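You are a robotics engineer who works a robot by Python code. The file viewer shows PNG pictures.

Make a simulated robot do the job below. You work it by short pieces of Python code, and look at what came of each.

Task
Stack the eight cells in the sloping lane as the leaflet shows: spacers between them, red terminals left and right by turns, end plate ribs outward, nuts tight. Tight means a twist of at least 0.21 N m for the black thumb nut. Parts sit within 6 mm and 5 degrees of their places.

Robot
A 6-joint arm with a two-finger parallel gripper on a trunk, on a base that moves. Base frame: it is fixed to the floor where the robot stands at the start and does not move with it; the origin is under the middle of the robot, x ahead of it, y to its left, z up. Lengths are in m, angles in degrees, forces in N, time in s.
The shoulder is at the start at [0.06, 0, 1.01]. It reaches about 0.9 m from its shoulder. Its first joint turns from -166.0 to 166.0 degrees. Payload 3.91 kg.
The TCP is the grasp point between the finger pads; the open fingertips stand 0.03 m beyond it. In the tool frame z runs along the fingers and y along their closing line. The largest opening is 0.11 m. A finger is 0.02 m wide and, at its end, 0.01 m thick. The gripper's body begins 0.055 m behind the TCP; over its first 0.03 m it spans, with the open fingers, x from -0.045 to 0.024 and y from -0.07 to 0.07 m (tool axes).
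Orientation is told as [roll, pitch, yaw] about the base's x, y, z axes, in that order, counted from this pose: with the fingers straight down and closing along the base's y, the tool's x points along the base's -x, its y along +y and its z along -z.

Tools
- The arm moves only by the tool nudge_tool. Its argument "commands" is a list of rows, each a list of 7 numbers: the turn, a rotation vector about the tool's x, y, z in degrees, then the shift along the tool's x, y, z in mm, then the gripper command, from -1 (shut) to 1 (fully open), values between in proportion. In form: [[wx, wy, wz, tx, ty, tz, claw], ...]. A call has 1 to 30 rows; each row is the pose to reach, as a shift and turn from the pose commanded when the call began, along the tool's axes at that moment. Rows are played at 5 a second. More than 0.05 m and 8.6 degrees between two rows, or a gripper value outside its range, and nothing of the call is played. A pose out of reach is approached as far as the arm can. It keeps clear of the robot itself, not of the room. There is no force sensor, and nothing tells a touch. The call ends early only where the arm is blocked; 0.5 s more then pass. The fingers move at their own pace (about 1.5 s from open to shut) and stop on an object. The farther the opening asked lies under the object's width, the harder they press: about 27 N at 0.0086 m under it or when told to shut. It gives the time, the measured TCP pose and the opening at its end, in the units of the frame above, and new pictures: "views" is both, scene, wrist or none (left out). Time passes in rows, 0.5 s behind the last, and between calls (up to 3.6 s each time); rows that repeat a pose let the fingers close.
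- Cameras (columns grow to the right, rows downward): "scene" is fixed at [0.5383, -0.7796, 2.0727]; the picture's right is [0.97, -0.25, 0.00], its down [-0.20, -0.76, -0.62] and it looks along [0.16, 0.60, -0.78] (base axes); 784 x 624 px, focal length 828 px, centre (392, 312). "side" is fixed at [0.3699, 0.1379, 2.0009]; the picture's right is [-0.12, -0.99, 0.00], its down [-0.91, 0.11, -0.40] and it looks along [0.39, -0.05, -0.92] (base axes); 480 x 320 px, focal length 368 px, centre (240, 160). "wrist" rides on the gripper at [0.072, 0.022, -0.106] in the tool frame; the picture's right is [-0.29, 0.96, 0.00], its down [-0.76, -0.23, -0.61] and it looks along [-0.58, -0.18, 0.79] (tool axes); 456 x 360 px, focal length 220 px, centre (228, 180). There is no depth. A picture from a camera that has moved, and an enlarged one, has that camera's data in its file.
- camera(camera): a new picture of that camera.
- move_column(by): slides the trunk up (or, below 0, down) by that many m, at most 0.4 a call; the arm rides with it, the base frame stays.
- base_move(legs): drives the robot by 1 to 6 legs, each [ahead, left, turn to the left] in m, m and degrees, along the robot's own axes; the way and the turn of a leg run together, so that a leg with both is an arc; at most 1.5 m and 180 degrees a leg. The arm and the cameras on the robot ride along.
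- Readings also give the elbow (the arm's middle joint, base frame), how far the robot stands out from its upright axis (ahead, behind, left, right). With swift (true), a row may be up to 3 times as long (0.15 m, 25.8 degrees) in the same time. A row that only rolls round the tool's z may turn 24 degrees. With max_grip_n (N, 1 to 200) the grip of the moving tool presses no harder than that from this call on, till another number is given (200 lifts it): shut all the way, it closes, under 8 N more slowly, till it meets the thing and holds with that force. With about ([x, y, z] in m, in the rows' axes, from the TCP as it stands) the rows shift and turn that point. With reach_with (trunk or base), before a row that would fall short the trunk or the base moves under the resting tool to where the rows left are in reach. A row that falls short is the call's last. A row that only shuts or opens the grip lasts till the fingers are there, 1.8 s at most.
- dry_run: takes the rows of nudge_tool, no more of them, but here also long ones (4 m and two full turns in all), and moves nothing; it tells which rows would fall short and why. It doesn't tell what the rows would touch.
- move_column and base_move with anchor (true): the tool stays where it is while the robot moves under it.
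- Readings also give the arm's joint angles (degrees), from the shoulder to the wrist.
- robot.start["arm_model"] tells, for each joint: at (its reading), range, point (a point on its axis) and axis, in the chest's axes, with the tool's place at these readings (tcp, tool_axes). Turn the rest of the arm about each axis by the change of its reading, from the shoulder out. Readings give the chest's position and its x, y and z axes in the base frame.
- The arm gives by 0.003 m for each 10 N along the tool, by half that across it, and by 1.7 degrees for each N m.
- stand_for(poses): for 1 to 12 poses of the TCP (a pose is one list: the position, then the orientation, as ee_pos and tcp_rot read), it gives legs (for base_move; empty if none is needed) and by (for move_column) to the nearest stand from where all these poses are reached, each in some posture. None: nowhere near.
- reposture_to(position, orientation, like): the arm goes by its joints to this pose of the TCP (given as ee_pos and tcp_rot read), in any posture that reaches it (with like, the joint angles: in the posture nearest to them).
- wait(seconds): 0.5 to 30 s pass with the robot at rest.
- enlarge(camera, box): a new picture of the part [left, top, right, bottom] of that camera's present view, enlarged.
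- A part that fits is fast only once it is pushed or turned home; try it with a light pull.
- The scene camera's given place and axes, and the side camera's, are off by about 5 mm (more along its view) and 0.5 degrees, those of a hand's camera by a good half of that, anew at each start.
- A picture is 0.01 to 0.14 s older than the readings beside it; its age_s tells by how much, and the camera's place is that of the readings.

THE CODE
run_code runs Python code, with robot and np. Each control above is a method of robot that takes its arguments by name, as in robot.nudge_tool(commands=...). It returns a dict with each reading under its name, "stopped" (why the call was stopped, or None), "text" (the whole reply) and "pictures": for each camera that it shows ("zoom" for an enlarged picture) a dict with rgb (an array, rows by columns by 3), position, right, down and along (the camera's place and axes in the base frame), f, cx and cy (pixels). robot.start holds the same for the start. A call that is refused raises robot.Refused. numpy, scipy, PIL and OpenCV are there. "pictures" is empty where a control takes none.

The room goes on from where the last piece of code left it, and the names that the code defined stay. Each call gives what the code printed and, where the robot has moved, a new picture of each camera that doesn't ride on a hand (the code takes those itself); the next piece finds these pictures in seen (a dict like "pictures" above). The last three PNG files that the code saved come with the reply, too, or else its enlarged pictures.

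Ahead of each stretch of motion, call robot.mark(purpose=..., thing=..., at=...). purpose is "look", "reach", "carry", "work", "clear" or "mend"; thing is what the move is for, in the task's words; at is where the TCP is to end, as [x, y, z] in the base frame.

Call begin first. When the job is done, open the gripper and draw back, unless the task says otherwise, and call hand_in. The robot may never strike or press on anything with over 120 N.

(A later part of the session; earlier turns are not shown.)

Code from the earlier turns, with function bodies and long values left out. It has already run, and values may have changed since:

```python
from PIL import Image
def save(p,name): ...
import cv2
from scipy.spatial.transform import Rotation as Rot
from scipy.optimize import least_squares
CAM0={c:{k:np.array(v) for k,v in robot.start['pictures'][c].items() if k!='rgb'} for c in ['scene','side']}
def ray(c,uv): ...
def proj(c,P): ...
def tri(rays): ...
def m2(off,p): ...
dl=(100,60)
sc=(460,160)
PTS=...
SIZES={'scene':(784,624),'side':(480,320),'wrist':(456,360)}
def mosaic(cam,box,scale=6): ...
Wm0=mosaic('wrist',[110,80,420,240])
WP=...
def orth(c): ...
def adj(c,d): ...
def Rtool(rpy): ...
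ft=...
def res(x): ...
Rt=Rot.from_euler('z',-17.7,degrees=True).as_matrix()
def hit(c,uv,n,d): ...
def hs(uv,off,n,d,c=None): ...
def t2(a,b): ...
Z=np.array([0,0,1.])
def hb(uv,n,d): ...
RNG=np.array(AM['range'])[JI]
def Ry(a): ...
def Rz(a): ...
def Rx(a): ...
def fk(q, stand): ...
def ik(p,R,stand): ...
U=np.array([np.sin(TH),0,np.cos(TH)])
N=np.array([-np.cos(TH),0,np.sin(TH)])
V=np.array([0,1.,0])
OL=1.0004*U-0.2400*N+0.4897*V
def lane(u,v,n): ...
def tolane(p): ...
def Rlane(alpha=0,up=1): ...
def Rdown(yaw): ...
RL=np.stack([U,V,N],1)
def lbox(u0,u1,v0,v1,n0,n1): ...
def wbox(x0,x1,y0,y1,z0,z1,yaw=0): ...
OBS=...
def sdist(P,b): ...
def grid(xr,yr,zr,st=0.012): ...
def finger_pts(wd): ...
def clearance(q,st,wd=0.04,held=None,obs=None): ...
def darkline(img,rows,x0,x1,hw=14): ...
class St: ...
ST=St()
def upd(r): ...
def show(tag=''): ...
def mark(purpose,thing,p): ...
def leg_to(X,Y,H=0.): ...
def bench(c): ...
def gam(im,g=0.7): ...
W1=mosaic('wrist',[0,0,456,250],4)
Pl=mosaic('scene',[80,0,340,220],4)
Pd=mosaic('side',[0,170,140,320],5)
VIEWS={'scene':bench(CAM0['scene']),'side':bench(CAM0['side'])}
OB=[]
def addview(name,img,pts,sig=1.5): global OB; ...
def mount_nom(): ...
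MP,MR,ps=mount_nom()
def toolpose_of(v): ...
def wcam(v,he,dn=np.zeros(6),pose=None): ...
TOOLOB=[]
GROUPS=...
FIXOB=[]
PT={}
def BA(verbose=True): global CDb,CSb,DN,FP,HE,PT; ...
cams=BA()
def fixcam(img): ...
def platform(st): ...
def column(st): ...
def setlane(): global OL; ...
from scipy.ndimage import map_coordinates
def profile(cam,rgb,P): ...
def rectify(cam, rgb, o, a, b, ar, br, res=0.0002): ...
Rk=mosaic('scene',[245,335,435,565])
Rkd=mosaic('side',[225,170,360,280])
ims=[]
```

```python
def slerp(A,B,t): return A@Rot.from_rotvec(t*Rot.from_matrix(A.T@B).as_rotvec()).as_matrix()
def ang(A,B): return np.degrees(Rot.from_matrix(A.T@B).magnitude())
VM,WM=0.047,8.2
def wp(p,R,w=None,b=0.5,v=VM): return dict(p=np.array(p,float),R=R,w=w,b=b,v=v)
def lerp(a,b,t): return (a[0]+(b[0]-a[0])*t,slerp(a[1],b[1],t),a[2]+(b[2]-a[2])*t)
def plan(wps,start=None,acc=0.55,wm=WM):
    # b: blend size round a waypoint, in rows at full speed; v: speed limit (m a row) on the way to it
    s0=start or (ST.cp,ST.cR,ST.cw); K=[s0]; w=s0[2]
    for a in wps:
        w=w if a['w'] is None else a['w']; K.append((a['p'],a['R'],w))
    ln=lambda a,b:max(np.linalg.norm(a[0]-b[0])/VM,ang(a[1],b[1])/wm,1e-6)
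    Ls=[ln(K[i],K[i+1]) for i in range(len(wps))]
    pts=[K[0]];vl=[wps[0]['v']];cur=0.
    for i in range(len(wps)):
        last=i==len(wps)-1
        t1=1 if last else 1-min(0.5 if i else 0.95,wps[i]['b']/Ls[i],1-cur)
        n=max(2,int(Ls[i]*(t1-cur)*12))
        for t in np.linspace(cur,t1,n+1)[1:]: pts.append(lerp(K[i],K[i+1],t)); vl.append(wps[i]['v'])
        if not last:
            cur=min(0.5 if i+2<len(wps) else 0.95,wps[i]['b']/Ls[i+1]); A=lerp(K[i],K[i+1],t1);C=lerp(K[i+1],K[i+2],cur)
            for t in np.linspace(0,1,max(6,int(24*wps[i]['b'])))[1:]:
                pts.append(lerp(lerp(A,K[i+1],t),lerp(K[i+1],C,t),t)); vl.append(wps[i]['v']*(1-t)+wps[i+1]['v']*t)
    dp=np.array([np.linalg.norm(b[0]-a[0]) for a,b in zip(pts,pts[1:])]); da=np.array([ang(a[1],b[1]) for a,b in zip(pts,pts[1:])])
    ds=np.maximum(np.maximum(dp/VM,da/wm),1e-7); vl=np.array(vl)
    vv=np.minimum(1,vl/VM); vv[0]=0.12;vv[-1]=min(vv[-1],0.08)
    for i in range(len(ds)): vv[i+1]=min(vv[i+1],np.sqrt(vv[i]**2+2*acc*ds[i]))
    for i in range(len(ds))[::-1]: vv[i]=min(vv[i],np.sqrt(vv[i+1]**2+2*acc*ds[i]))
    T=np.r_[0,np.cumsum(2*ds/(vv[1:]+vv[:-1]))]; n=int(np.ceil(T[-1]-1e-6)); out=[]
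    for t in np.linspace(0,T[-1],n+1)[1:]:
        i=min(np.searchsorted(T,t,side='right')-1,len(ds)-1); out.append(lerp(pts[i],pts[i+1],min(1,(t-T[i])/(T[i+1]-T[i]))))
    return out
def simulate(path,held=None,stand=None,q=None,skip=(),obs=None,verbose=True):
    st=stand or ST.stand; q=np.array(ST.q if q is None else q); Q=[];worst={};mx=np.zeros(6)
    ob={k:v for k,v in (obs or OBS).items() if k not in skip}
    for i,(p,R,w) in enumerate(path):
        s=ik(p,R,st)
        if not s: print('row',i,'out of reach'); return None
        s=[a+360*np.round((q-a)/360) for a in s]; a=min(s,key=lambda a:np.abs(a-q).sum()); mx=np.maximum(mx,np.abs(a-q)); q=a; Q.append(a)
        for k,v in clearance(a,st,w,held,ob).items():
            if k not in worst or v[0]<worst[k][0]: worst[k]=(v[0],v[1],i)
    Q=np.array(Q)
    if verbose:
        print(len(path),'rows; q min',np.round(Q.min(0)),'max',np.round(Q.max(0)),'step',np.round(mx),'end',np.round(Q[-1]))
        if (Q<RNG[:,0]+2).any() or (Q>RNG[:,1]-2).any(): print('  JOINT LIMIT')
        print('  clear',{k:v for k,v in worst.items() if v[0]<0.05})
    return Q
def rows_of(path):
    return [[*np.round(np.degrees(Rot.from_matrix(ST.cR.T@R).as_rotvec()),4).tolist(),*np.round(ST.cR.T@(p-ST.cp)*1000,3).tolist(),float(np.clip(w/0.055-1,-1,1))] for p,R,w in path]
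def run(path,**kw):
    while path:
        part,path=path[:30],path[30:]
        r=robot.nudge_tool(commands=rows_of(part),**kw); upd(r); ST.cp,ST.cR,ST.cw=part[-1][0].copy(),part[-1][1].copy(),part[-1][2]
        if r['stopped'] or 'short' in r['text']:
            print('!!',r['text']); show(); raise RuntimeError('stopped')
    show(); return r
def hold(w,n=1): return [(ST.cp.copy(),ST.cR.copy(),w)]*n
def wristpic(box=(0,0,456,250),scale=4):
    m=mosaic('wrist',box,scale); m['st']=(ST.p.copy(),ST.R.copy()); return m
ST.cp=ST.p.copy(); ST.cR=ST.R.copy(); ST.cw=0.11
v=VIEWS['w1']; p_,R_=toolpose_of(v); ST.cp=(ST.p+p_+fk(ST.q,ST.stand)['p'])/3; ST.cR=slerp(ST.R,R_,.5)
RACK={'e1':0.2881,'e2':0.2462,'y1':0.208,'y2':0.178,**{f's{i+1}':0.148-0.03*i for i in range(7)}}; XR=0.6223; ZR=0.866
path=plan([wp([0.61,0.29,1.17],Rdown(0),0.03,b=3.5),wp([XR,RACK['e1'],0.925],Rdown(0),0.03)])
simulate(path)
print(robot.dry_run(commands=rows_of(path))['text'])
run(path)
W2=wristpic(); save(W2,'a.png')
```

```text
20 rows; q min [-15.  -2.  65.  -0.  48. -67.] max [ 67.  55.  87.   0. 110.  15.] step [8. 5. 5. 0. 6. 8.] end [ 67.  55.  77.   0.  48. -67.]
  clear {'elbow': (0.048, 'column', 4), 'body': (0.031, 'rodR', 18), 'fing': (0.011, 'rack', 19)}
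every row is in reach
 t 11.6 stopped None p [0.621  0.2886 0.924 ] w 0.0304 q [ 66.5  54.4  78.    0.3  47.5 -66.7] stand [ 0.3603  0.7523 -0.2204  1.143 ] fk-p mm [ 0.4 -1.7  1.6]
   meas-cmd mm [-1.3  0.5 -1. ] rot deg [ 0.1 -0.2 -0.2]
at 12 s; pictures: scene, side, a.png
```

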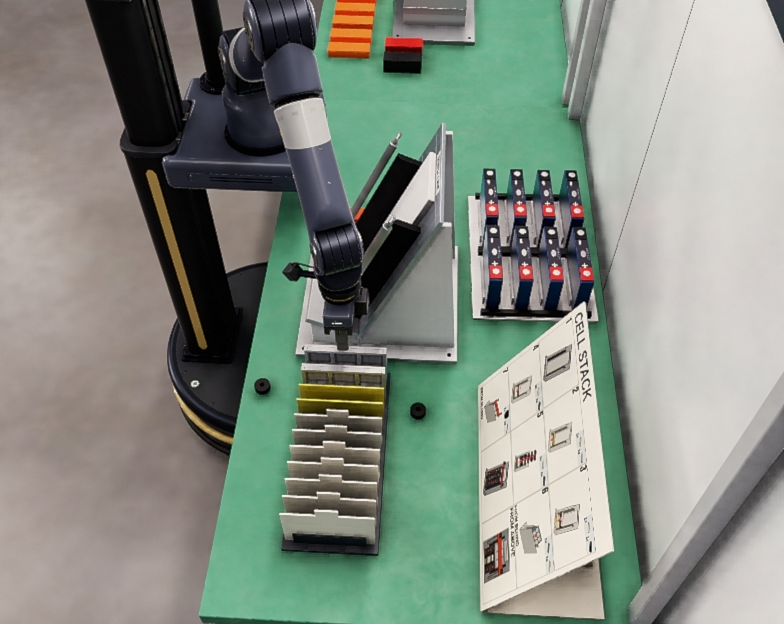

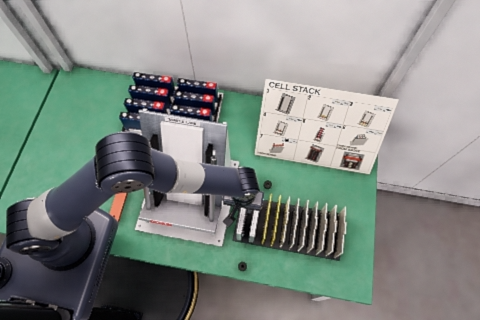

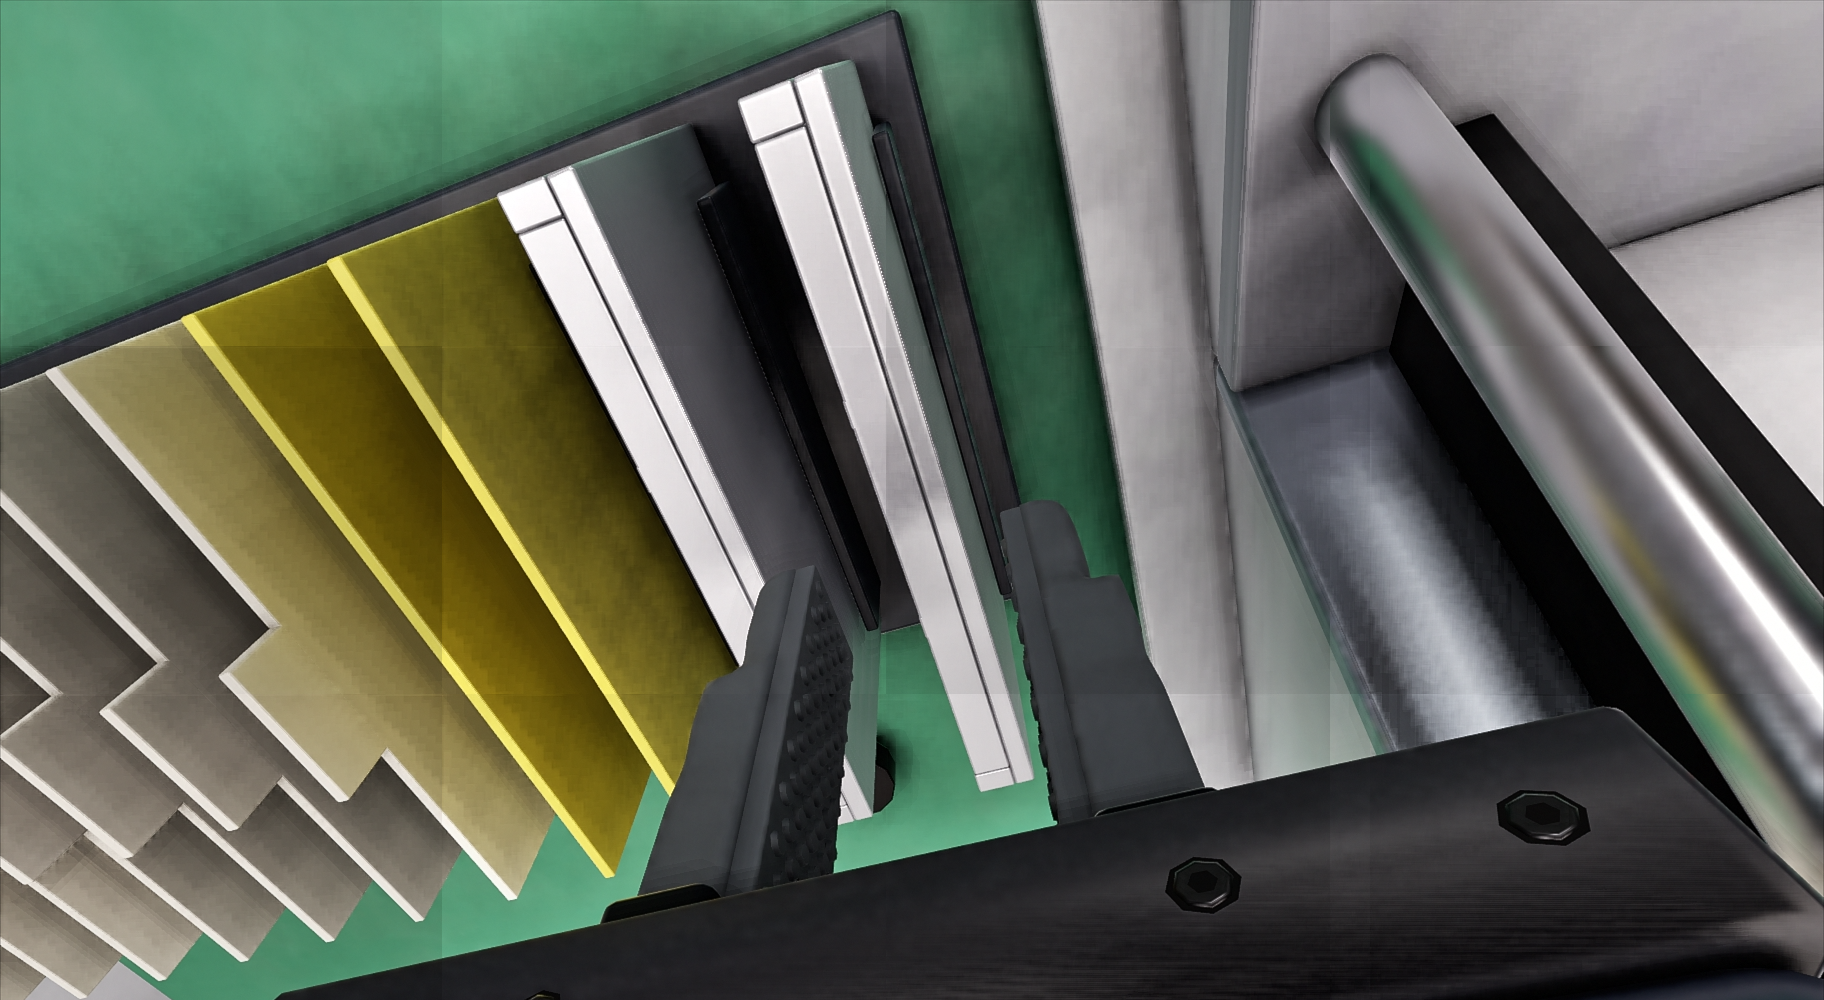

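```python
addview('w2',W2,{'e1a':(820,68,4),'e1b':(1032,780,3),'e2a':(571,167,4),'e2b':(873,815,3),'y1a':(333,259,3),'y2a':(187,317,3),'y2b':(609,877,2),'s1b':(512,898,2)})
c4=dict(f=W2['f'],cx=W2['cx'],cy=W2['cy'])
for p,uv in [([0.01,0.0152,0.03],(1001,511)),([0.01,-0.0152,0.03],(813,566)),([-0.01,-0.0152,0.03],(853,660))]: TOOLOB.append((c4,np.array(p),np.array(uv)+.5,4.))
cams=BA()
print('tool pose from picture',toolpose_of(VIEWS['w2'])[0],'reading',ST.p,'adjusted',toolpose_of(VIEWS['w2'])[0]+DN['w2'][:3])
print(mount_nom()[2])
for k in ['e1a','e1b','y1a','s7a','Ltip','Rtip']: print(k,PT[k])
def box_edges(c,R,h):
    s=np.array([[a,b,d] for a in(-1,1) for b in(-1,1) for d in(-1,1)]); P=c+(s*h)@R.T
    return [(P[i],P[j]) for i in range(8) for j in range(i) if np.abs(s[i]-s[j]).sum()==2]
def draw(rgb,cam,edges,col=(255,0,255),up=1):
    for a,b in edges:
        P=a+np.linspace(0,1,12)[:,None]*(b-a); ok=(P-cam['position'])@cam['along']>0.02; uv=proj(cam,P[ok])*up
        if len(uv)>1 and np.abs(uv).max()<2e4: cv2.polylines(rgb,[np.round((uv-.5)*16).astype(np.int32)],False,col,1,cv2.LINE_AA,4)
    return rgb
def finger_edges(p,R,w):
    return box_edges(p+R@[0,w/2+.00475,0.015],R,np.array([.01,.00475,.015]))+box_edges(p+R@[0,-w/2-.00475,0.015],R,np.array([.01,.00475,.015]))
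G2=mosaic('scene',[275,250,405,380]); im=cv2.resize(gam(G2['rgb']),None,fx=1.6,fy=1.6,interpolation=cv2.INTER_CUBIC)
tp,tR=toolpose_of(VIEWS['w2']); draw(im,fixcam(G2),finger_edges(tp+DN['w2'][:3],tR,ST.w),up=1.6); Image.fromarray(im).save('a.png')
```

```text
scene [ 0.85  1.37 -4.32  0.08 -0.06  0.08] 
side [-1.7  -2.33  1.92 -0.09 -0.08 -0.1 ] 
hand-eye [-0.32 -2.72  2.32 -0.13  0.08  0.17] finger [-0.05  1.2  -0.35]
w0 [-0.21 -0.27  0.08 -0.02 -0.02 -0.1 ]
w1 [ 0.09  0.28 -0.5   0.07  0.04  0.06]
w2 [ 0.14  0.02  0.46 -0.   -0.01  0.  ]
scene rms 0.22 []
side rms 0.38 []
w0 rms 0.33 []
w1 rms 0.3 []
w2 rms 0.18 []
tool pose from picture [0.6213 0.2877 0.9225] reading [0.621  0.2886 0.924 ] adjusted [0.6214 0.2877 0.9229]
[[ 0.0717  0.0217 -0.1065]
 [ 0.0725  0.0234 -0.1078]
 [ 0.0719  0.0217 -0.1055]]
e1a [0.5483 0.2941 0.8643]
e1b [0.6962 0.2941 0.8643]
y1a [0.5483 0.2078 0.8643]
s7a [ 0.5482 -0.0324  0.8643]
Ltip [0.7049 0.5927 1.1085]
Rtip [0.7045 0.3825 1.1085]
at 12 s; pictures: a.png
```

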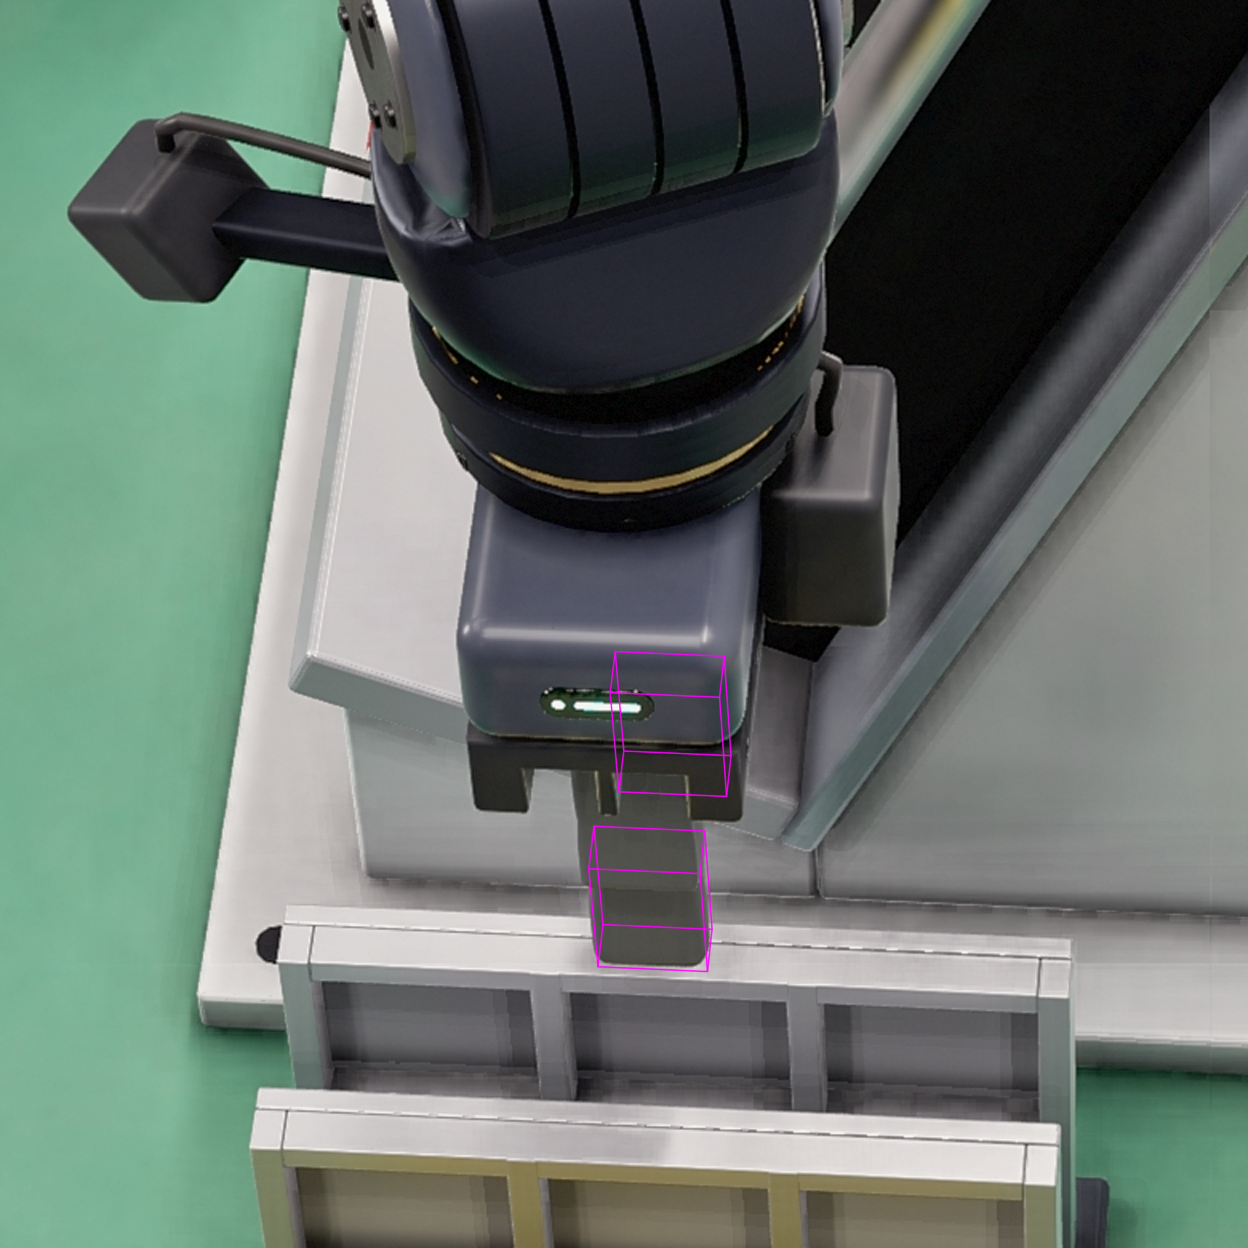

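```python
setlane(); ZR=0.8643; RACK={k:v-0.0002 for k,v in RACK.items()}
def adjusted(name):
    p,R=toolpose_of(VIEWS[name]); return p+DN[name][:3],Rot.from_rotvec(DN[name][3:]).as_matrix()@R
pa,Ra=adjusted('w2'); ST.cp=pa-[0.0004,0,0]; ST.cR=slerp(Ra,ST.R,.5)
print(np.degrees(Rot.from_matrix(ST.cR@Rdown(0).T).as_rotvec()))
g=[XR,RACK['e1'],ZR+0.010]
mark('reach','end plate',g)
path=plan([wp(g,Rdown(0),0.03,v=0.022)]); path+=[(path[-1][0],path[-1][1],0.03),(path[-1][0],path[-1][1],0.0)]
print(len(path)); run(path)
W3=wristpic((100,0,380,230)); save(W3,'a.png')
```

```text
[ 0.0698 -0.2302 -0.1815]
5
 t 13.3 stopped None p [0.6215 0.2873 0.8762] w 0.0136 q [ 66.2  60.5  76.8  -0.3  43.  -66.4] stand [ 0.3602  0.7523 -0.2276  1.143 ] fk-p mm [ 0.8 -0.  -0.1]
   meas-cmd mm [-0.8 -0.6  1.9] rot deg [0.1 0.3 0.2]
at 13 s; pictures: scene, side, a.png
```

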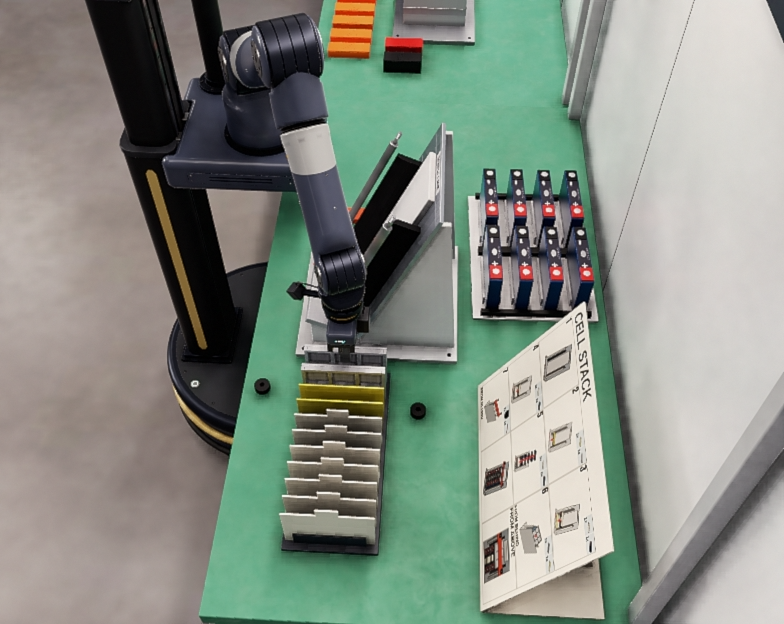

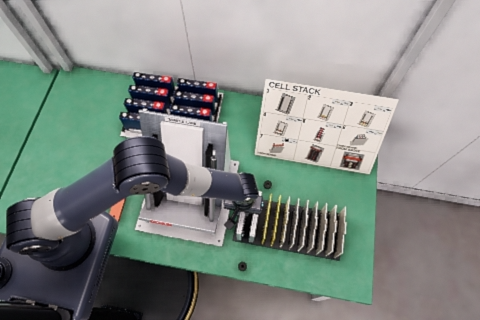

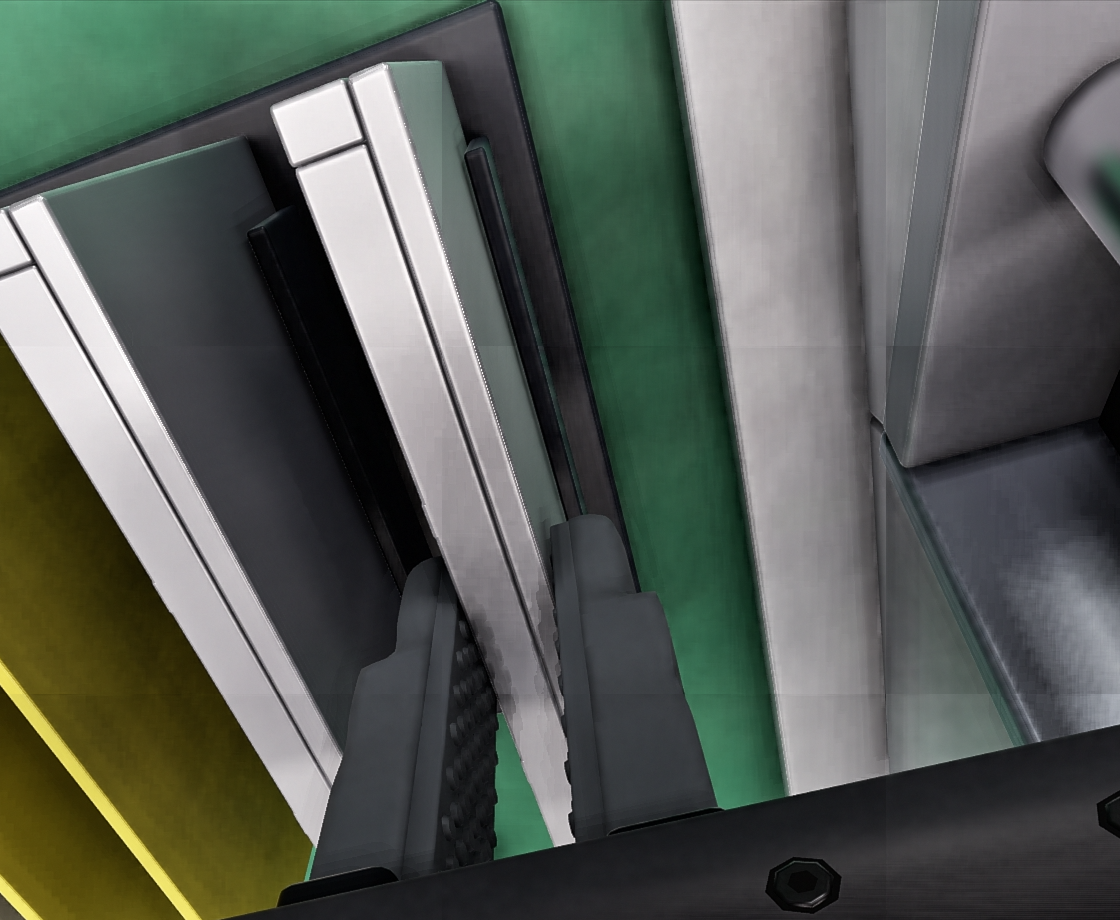

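```python
def held_pts(t,z0,D=0.098,x0=0): return grid((x0-.074,x0+.074),(-t/2,t/2),(z0,z0+D),0.008)
def place_pose(ub,nb,t,zr,alpha,up=1,x0=0.):
    # the part's rear bottom edge at lane height ub and at nb off the floor; zr: its rear face along the tool's z
    R=Rlane(alpha,up); e=np.array([x0,-up*t/2,zr]); return lane(ub,0,nb)-R@e,R
def pic_tool(img): return toolpose_of(bench({k:img[k] for k in img if k!='rgb'}))
def pic_cam(img,pose=None):
    v=bench({k:img[k] for k in img if k!='rgb'}); return wcam(v,HE,pose=pose)
print(pic_tool(W3)[0])
ct=pic_cam(W3,pose=(np.zeros(3),np.eye(3)))
for z0 in (0.010,0.011,0.012): print(z0,[hit(ct,uv,Z,z0) for uv in [(271,106),(386,62)]])
t_,z0=0.014,0.011
pre=place_pose(0.010,0.054,t_,z0+.098,10)
print(pre[0],tolane(pre[0]))
Rm=slerp(Rdown(0),pre[1],0.12)
path=plan([wp([XR,RACK['e1'],0.925],Rdown(0),b=0.4,v=0.03),wp([0.56,0.295,1.015],Rm,b=2.0),wp([0.465,0.40,1.0],slerp(Rdown(0),pre[1],0.62),b=3.0),wp(pre[0]-pre[1]@[0,0,0.035],pre[1],b=1.0),wp(*pre,v=0.03)])
H=held_pts(t_,z0)
OBS['rack']=wbox(.548,.697,-.034,.254,.76,.865); OBS['tabs']=wbox(.604,.641,-.034,.15,.76,.883)
Q=simulate(path,H)
for i,(a,q) in enumerate(zip(path,Q)): print(i,a[0],np.round(q),clearance(q,ST.stand,0.014,H)['held'])
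print(robot.dry_run(commands=rows_of(path))['text'])
```

```text
[0.6232 0.2879 0.8758]
0.01 [array([ 0.0745, -0.0061,  0.01  ]), array([0.0745, 0.007 , 0.01  ])]
0.011 [array([ 0.0746, -0.0064,  0.011 ]), array([0.0745, 0.0069, 0.011 ])]
0.012 [array([ 0.0746, -0.0066,  0.012 ]), array([0.0745, 0.0068, 0.012 ])]
[0.4973 0.4876 0.9123] [0.0358 0.     0.1601]
17 rows; q min [ 66.  40.  78.  -0.  44. -86.] max [112.  58. 119.  69.  62. -66.] step [4. 5. 4. 8. 5. 5.] end [109.  57. 119.  69.  57. -86.]
  clear {'body': (0.031, 'rodR', 0), 'fing': (0.024, 'rack', 0), 'held': (0.01, 'foot', 16)}
0 [0.6223 0.2879 0.8915] [ 66.  58.  78.  -0.  44. -66.] (0.022, 'table')
1 [0.6203 0.2881 0.9215] [ 67.  55.  78.   0.  47. -67.] (0.027, 'rack')
2 [0.5995 0.2905 0.9579] [ 70.  50.  80.   3.  51. -68.] (0.028, 'rack')
3 [0.5727 0.2962 0.9923] [ 74.  45.  81.   7.  56. -69.] (0.04, 'rack')
4 [0.5509 0.3088 1.0075] [ 78.  43.  84.  12.  59. -70.] (0.052, 'foot')
5 [0.5341 0.3238 1.0106] [ 81.  41.  86.  16.  60. -69.] (0.043, 'rodR')
6 [0.5195 0.3398 1.0086] [ 85.  40.  90.  21.  61. -69.] (0.034, 'rodR')
7 [0.5052 0.3558 1.0062] [ 89.  40.  93.  25.  62. -70.] (0.03, 'rodR')
8 [0.4925 0.372  1.0026] [ 92.  40.  96.  29.  62. -70.] (0.028, 'rodR')
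9 [0.4819 0.3884 0.9973] [ 96.  40.  99.  34.  62. -70.] (0.029, 'rodR')
10 [0.4739 0.4051 0.9902] [100.  41. 103.  38.  62. -71.] (0.03, 'rodR')
11 [0.4687 0.422  0.981 ] [103.  42. 106.  42.  62. -72.] (0.032, 'rodR')
12 [0.4666 0.4393 0.9694] [106.  44. 110.  47.  61. -74.] (0.033, 'rodR')
13 [0.4672 0.4569 0.9558] [109.  47. 113.  52.  60. -76.] (0.025, 'foot')
14 [0.4685 0.4743 0.9418] [112.  50. 116.  57.  60. -79.] (0.016, 'foot')
15 [0.485  0.4867 0.9213] [111.  55. 119.  65.  58. -84.] (0.013, 'foot')
16 [0.4973 0.4876 0.9123] [109.  57. 119.  69.  57. -86.] (0.01, 'foot')
every row is in reach
at 13 s; pictures: scene, side
```

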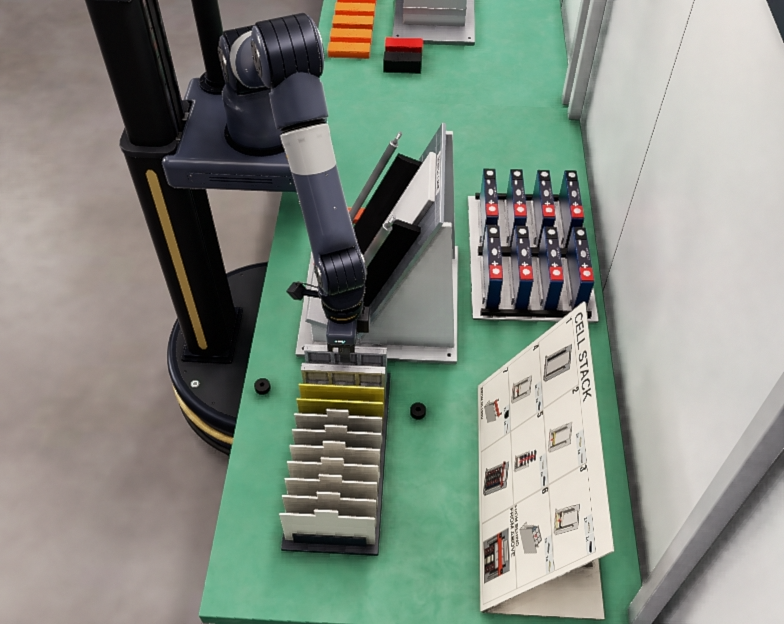

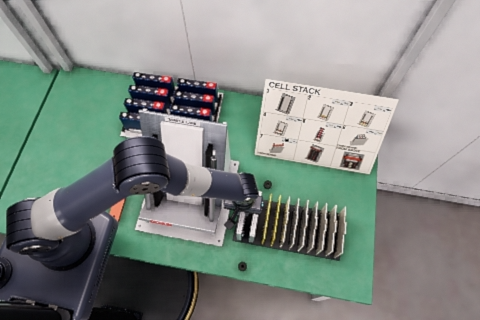

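```python
fin=place_pose(0.001,0.0025,t_,z0+.098,10)
mark('carry','end plate',fin[0])
path=plan([wp([XR,RACK['e1'],0.93],Rdown(0),b=0.4,v=0.03),wp([0.555,0.295,1.015],Rm,b=2.0),wp([0.465,0.40,1.0],slerp(Rdown(0),pre[1],0.62),b=3.0),wp(pre[0]-pre[1]@[0,0,0.04]+0.004*U,pre[1],b=1.0),wp(*pre,v=0.02)])
Q=simulate(path,H); run(path)
W4=wristpic(); save(W4,'a.png')
G4=mosaic('scene',[255,205,405,365]); save(G4,'b.png')
print(pic_tool(W4)[0])
```

```text
17 rows; q min [ 66.  40.  78.  -0.  44. -86.] max [113.  58. 119.  69.  63. -66.] step [5. 5. 4. 7. 5. 5.] end [109.  57. 119.  69.  57. -86.]
  clear {'body': (0.031, 'rodR', 0), 'fing': (0.024, 'rack', 0), 'held': (0.01, 'foot', 16)}
 t 17.1 stopped None p [0.4968 0.4859 0.913 ] w 0.0135 q [108.6  56.8 118.8  67.8  57.1 -84.7] stand [ 0.3596  0.754  -0.2258  1.1414] fk-p mm [ 0.2  0.9 -0.5]
   meas-cmd mm [-0.6 -1.6  0.7] rot deg [0.5  0.35 0.4 ]
[0.4975 0.4866 0.9123]
at 17 s; pictures: scene, side, a.png, b.png
```

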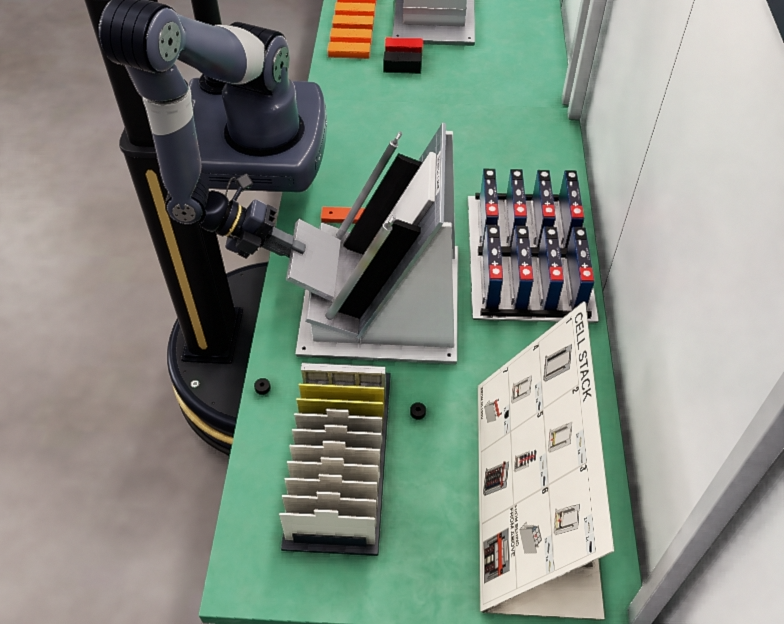

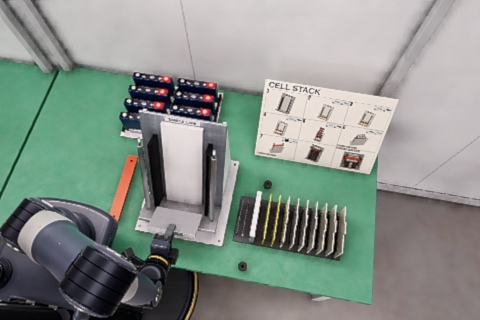

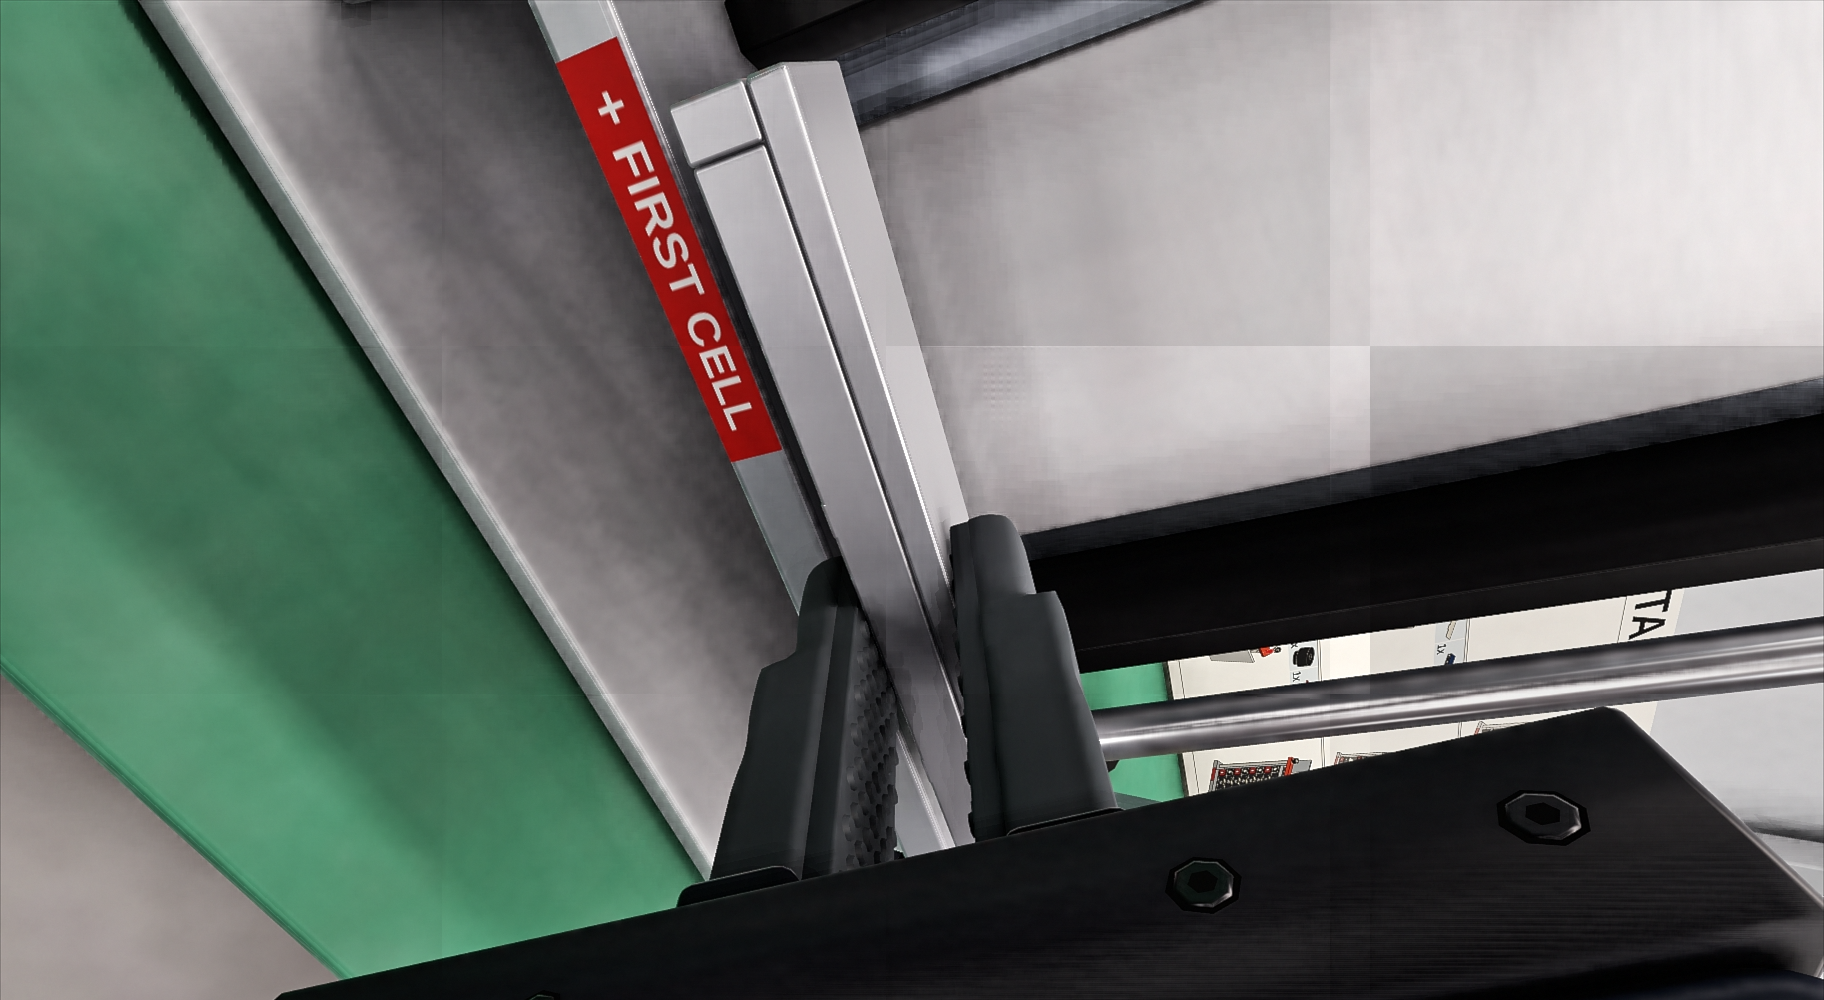

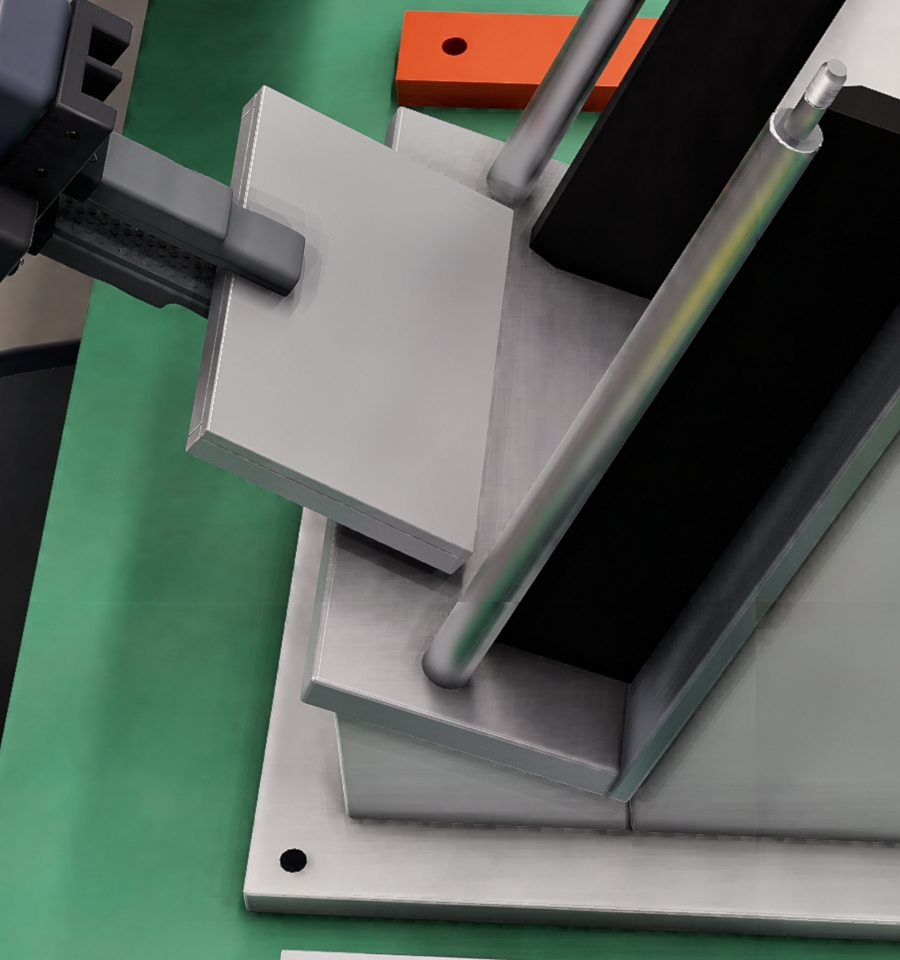

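```python
from scipy.ndimage import gaussian_filter1d
def ray_hits(o,P,box,eps=0.0012):
    c,R,h=box; h=np.maximum(h,1e-4); oo=(o-c)@R; d=(P-c)@R-oo; L=np.linalg.norm(d,axis=1); d=np.where(np.abs(d)<1e-12,1e-12,d)
    t1=(-h-oo)/d;t2=(h-oo)/d; tn=np.minimum(t1,t2).max(1); tf=np.maximum(t1,t2).min(1)
    return (tn<tf)&(tf>0)&(tn<1-eps/L)&((np.minimum(tf,1)-tn)*L>eps)
def edge_samples(h,step=0.004,marg=0.002):
    out=[]
    for ax in range(3):
        o=[i for i in range(3) if i!=ax]
        if h[ax]<marg*1.5: continue
        ts=np.linspace(-h[ax]+marg,h[ax]-marg,max(2,int(2*h[ax]/step)))
        for a in(-1,1):
            for b in(-1,1):
                for t in ts:
                    p=np.zeros(3);p[ax]=t;p[o[0]]=a*h[o[0]];p[o[1]]=b*h[o[1]]; d=np.zeros(3);d[ax]=1;n1=np.zeros(3);n1[o[0]]=a;n2=np.zeros(3);n2[o[1]]=b
                    out.append((p,d,n1,n2))
    return [np.array(v) for v in zip(*out)]
def tool_boxes(p,R,w,m=0.0015):
    B=[((0,w/2+.0075,-0.012),(.01,.0075,.043)),((0,-w/2-.0075,-0.012),(.01,.0075,.043)),((0,0,-.09),(.027,.057,.036)),((-.035,0,-.1),(.012,.025,.026)),((0,0,-.18),(.04,.04,.065)),((.075,.022,-.12),(.018,.018,.018))]
    return [(p+R@np.array(c),R,np.array(h)+m) for c,h in B]
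def arm_boxes():
    f=fk(ST.q,ST.stand)
    return [(f['W']-f['R2']@[0,0,.16],f['R2'],np.array([.045,.05,.2])),(f['S']+f['R1']@[-.01,0,.19],f['R1'],np.array([.055,.06,.24]))]
LANEK=['back','white','foot','gL','gR','rodL','rodR','studL','studR']
def grow(b,m): return (b[0],b[1],b[2]+m)
def find_edges(cam,rgb,P,D,rng,sig):
    uv=proj(cam,P); t=proj(cam,P+D*1e-3)-uv; t/=np.linalg.norm(t,axis=1)[:,None]+1e-9; n=np.stack([-t[:,1],t[:,0]],1)
    s=np.arange(-rng-3,rng+3.01,0.5); acc=0
    for k in(-2,0,2):
        q=uv[:,None,:]+n[:,None,:]*s[None,:,None]+t[:,None,:]*k
        acc=acc+np.stack([map_coordinates(rgb[...,c],[q[...,1]-.5,q[...,0]-.5],order=1,mode='nearest') for c in range(3)],-1)/3
    g=np.linalg.norm(gaussian_filter1d(acc,1.6,axis=1,order=1,mode='nearest'),axis=-1)*2
    pk=np.zeros_like(g,bool); pk[:,1:-1]=(g[:,1:-1]>=g[:,:-2])&(g[:,1:-1]>g[:,2:]); pk&=np.abs(s)<=rng
    sc=np.where(pk,np.minimum(g,25)*np.exp(-s**2/(2*sig**2)),0); i=np.clip(sc.argmax(1),1,len(s)-2); r=np.arange(len(P))
    a,b,c=g[r,i-1],g[r,i],g[r,i+1]; off=s[i]+0.25*np.clip((a-c)/(a-2*b+c-1e-9),-2,2)
    ok=(sc.max(1)>0)&(b>2.5)&(uv[:,0]>6)&(uv[:,1]>6)&(uv[:,0]<rgb.shape[1]-6)&(uv[:,1]<rgb.shape[0]-6)
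    return uv+n*off[:,None],n,ok
def fit_boxes(c,R,subs,views,occ,prior=(0.003,1.5),rngs=(0.004,0.0025,0.0014,0.0009),save_as=None,axes=None,up=1):
    # rigid body (c,R) made of sub-boxes (centre,half); views: cameras with 'rgb'
    ES=[edge_samples(np.array(h)) for _,h in subs]; Pl=np.vstack([e[0]+np.array(s[0]) for e,s in zip(ES,subs)]); Dl,N1,N2=[np.vstack([e[i] for e in ES]) for i in(1,2,3)]
    own=np.concatenate([[i]*len(e[0]) for i,e in enumerate(ES)])
    A=RL if axes is None else axes; x=np.zeros(6); pose=lambda x:(c+A@x[:3],Rot.from_rotvec(A@x[3:]).as_matrix()@R)
    pr=np.r_[np.broadcast_to(prior[0],3),np.radians(np.broadcast_to(prior[1],3))]
    imgs=[np.sqrt(v['rgb'].astype(np.float32)/255)*255 for v in views]
    for rg in rngs:
        cc,RR=pose(x); P=cc+Pl@RR.T; M=[]
        for v,im in zip(views,imgs):
            to=v['position']-P; dist=np.linalg.norm(to,axis=1); to/=dist[:,None]
            vis=(np.maximum((to*(N1@RR.T)).sum(1),(to*(N2@RR.T)).sum(1))>0.03)&((P-v['position'])@v['along']>0.02)
            for b in occ: 
                if sdist(v['position'][None],b)[0]>0: vis&=~ray_hits(v['position'],P,b)
            for j,(sc_,h) in enumerate(subs):
                b=(cc+RR@np.array(sc_),RR,np.array(h)); vis&=(own==j)|~(ray_hits(v['position'],P,b)|(sdist(P,b)<0.0003))
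            ii=np.where(vis)[0]
            if not len(ii): continue
            px=v['f']/np.median(dist[ii]); q,n,ok=find_edges(v,im,P[ii],Dl[ii]@RR.T,max(2.5,rg*px),max(2,rg*px*0.7))
            M.append((v,ii[ok],q[ok],n[ok],px))
        def res(x):
            cc,RR=pose(x); return np.concatenate([((proj(v,cc+Pl[ii]@RR.T)-q)*n).sum(1)/px/max(0.0003,rg/6) for v,ii,q,n,px in M]+[x/pr*1.0])
        sol=least_squares(res,x,loss='cauchy',x_scale=1e-3); x=sol.x
    cc,RR=pose(x); cov=np.linalg.inv(sol.jac.T@sol.jac); info=dict(n=[len(m[1]) for m in M],med=round(float(np.median(np.abs(sol.fun))*0.3),2),sd=np.round(np.sqrt(np.diag(cov))*np.r_[[1000]*3,[57.3]*3],2))
    if save_as:
        outs=[]
        for v,ii,q,n,px in M:
            im=gam(v['rgb']).copy(); uv=proj(v,cc+Pl[ii]@RR.T)
            for a in uv: cv2.circle(im,(int((a[0]-.5)*16),int((a[1]-.5)*16)),24,(255,0,255),-1,cv2.LINE_AA,4)
            outs.append(im)
        side_by_side(outs,save_as)
    return cc,RR,info
def side_by_side(outs,name,hmax=800):
    Hh=min(hmax,max(o.shape[0] for o in outs)); Image.fromarray(np.hstack([cv2.resize(o,(int(o.shape[1]*Hh/o.shape[0]),Hh),interpolation=cv2.INTER_AREA if o.shape[0]>Hh else cv2.INTER_CUBIC) for o in outs])).save(name)
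def look(cam,pts,m=8,scale=6):
    c=CSb if cam=='scene' else CDb; uv=proj(c,np.array(pts)); W_,H_=SIZES[cam]
    box=[max(0,uv[:,0].min()-m),max(0,uv[:,1].min()-m),min(W_,uv[:,0].max()+m),min(H_,uv[:,1].max()+m)]
    return fixcam(mosaic(cam,box,scale))
def corners(c,R,h): return c+(np.array([[a,b,d] for a in(-1,1) for b in(-1,1) for d in(-1,1)])*h)@R.T
def lane_angles(R,Rref): return np.round(np.degrees(RL.T@Rot.from_matrix(R@Rref.T).as_rotvec()),2)
h=np.array([.074,.007,.049]); c=ST.cp+ST.cR@[0,0,z0+.049]
vs=[look(k,corners(c,ST.cR,h),12) for k in('scene','side')]
occ=tool_boxes(ST.p,ST.R,ST.w)+arm_boxes()+[grow(OBS[k],0.001) for k in('rodR','gR')]
cc,RR,info=fit_boxes(c,ST.cR,[((0,0,0),h)],vs,occ,save_as='a.png'); print(info)
print('offset u,v,n mm',np.round((tolane(cc)-tolane(c))*1000,1),'rot about u,v,n',lane_angles(RR,ST.cR))
print('rear bottom corners',[np.round(tolane(cc+RR@[s*.074,-.007,.049])*1000,1) for s in(1,-1)])
print('in tool',ST.R.T@(cc-(ST.p+pic_tool(W4)[0])/2),lane_angles(RR,ST.R))
im=gam(W4['rgb']).copy(); cw=pic_cam(W4)
for k in ['white','foot','gL','gR']: draw(im,cw,box_edges(*OBS[k]))
draw(im,cw,box_edges(cc,RR,h),(0,255,255)); Image.fromarray(im[:800,400:1500]).save('b.png')
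```

```text
{'n': [156, 169], 'med': 0.16, 'sd': array([0.1 , 0.05, 0.07, 0.05, 0.06, 0.05])}
offset u,v,n mm [-0.5 -1.   1.4] rot about u,v,n [ 0.45  1.26 -0.16]
rear bottom corners [array([ 8.7, 73.4, 56.3]), array([  8.3, -74.6,  55.1])]
in tool [-0.0003 -0.0005  0.0591] [-0.12  0.9   0.14]
at 17 s; pictures: a.png, b.png
```

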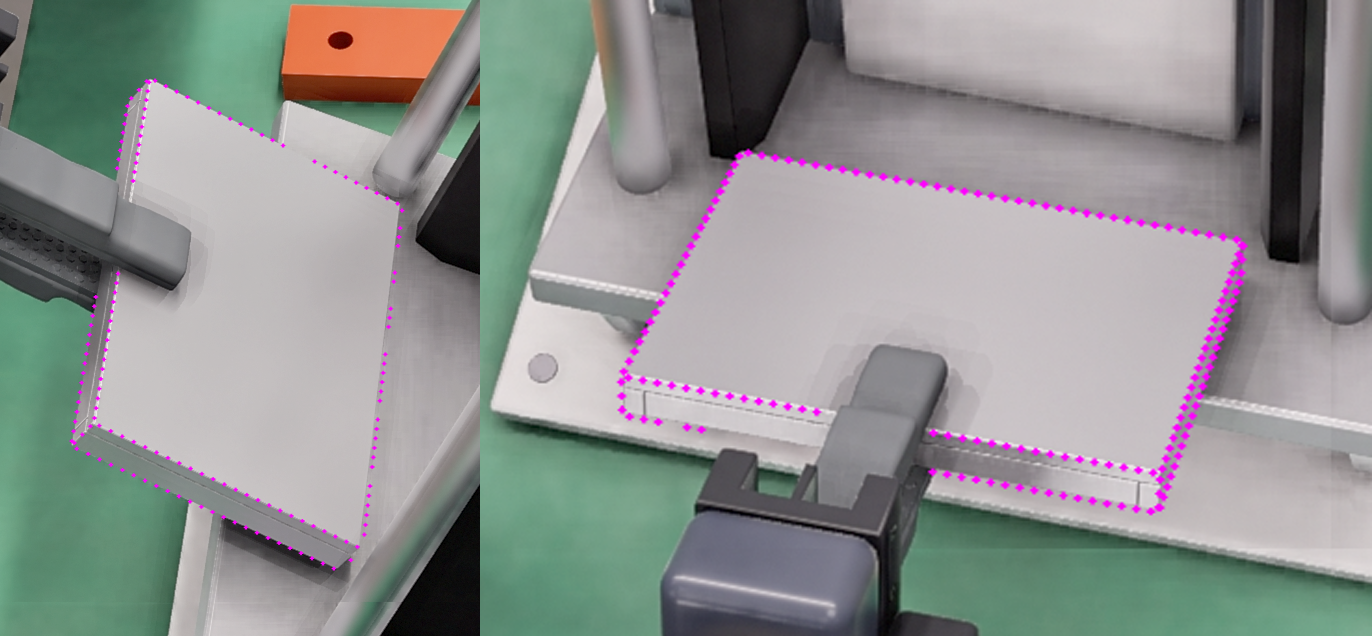

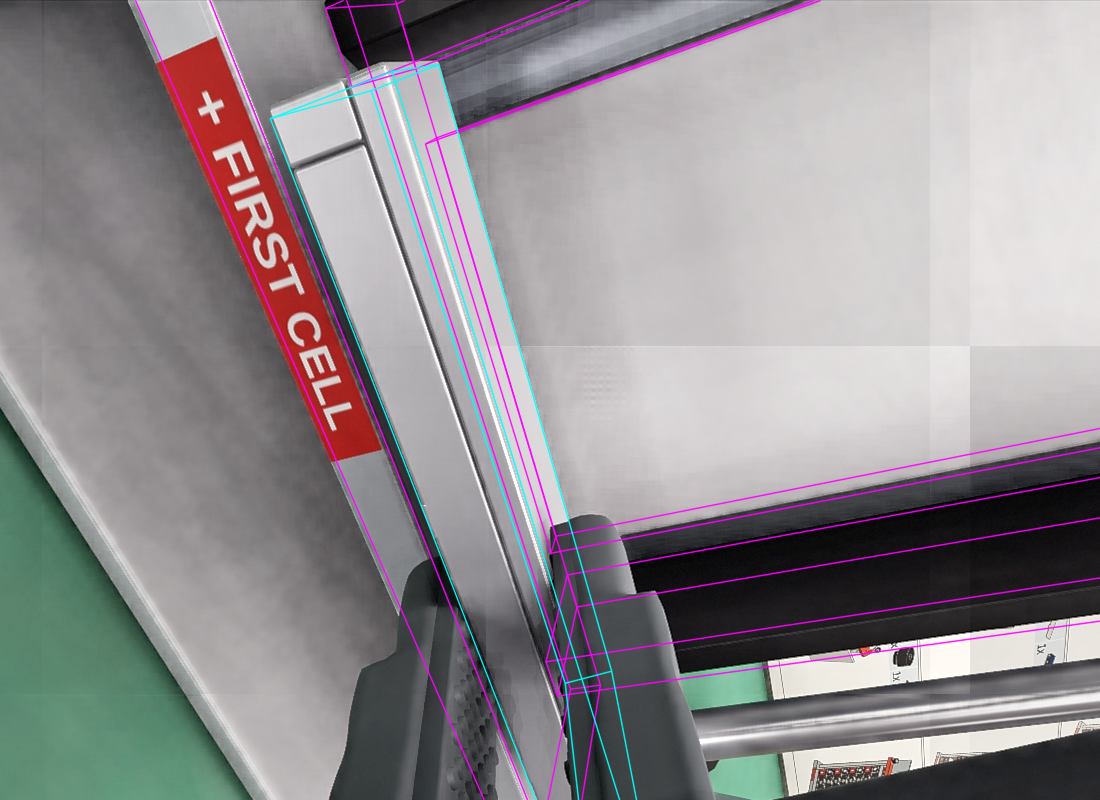

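```python
def part_target(ub,nb,h,alpha,up=1):
    R=Rlane(alpha,up); return lane(ub,0,nb)-R@np.array([0,-up*h[1],h[2]]),R
def tool_for(pc,pR,rel):
    R=pR@rel[1].T; return pc-R@rel[0],R
rel=(ST.cR.T@(cc-ST.cp),ST.cR.T@RR)
mid=tool_for(*part_target(0.005,0.030,h,10.5),rel); fin=tool_for(*part_target(0.0005,0.002,h,10.5),rel)
path=plan([wp(*mid,b=0.2,v=0.015),wp(*fin,v=0.012)])
path+=[(fin[0],fin[1],0.0)]
print(len(path)); simulate(path,H); run(path)
def measure(c,R,h,occ_extra=(),save_as='a.png',subs=None,cams=('scene','side'),**kw):
    vs=[look(k,corners(c,R,np.array(h)),12) for k in cams]
    occ=tool_boxes(ST.p,ST.R,ST.w)+arm_boxes()+[grow(OBS[k],0.001) for k in('rodR','gR','rodL','studR')]+list(occ_extra)
    return fit_boxes(c,R,subs or [((0,0,0),h)],vs,occ,save_as=save_as,**kw)
def report(cc,RR,h,up=1):
    print('rear bottom corners',[np.round(tolane(cc+RR@[s*h[0],-up*h[1],h[2]])*1000,1) for s in(up,-up)],'front bottom mid',np.round(tolane(cc+RR@[0,-up*h[1],-h[2]])*1000,1),'rot u,v,n',lane_angles(RR,Rlane(0,up)))
cc,RR,info=measure(ST.cp+ST.cR@rel[0],ST.cR@rel[1],h); print(info); report(cc,RR,h)
```

```text
6
6 rows; q min [100.  59. 119.  71.  56. -94.] max [107.  64. 119.  82.  57. -88.] step [2. 2. 0. 4. 0. 3.] end [100.  64. 119.  82.  56. -94.]
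  clear {'fing': (0.012, 'foot', 4), 'held': (-0.002, 'white', 4)}
 t 19.1 stopped None p [0.5412 0.489  0.882 ] w 0.0135 q [100.3  63.5 119.   81.3  55.8 -93.1] stand [ 0.3593  0.7538 -0.2258  1.1414] fk-p mm [-0.5  0.9  0.3]
   meas-cmd mm [-0.9 -0.1  0.1] rot deg [0.43 0.31 0.24]
{'n': [101, 150], 'med': 0.16, 'sd': array([0.13, 0.07, 0.1 , 0.06, 0.08, 0.07])}
rear bottom corners [array([ 0.2, 75.5,  3.6]), array([ -0.5, -72.5,   3.3])] front bottom mid [19.6  1.2 99.5] rot u,v,n [ 0.14 11.61 -0.27]
at 19 s; pictures: scene, side, a.png
```

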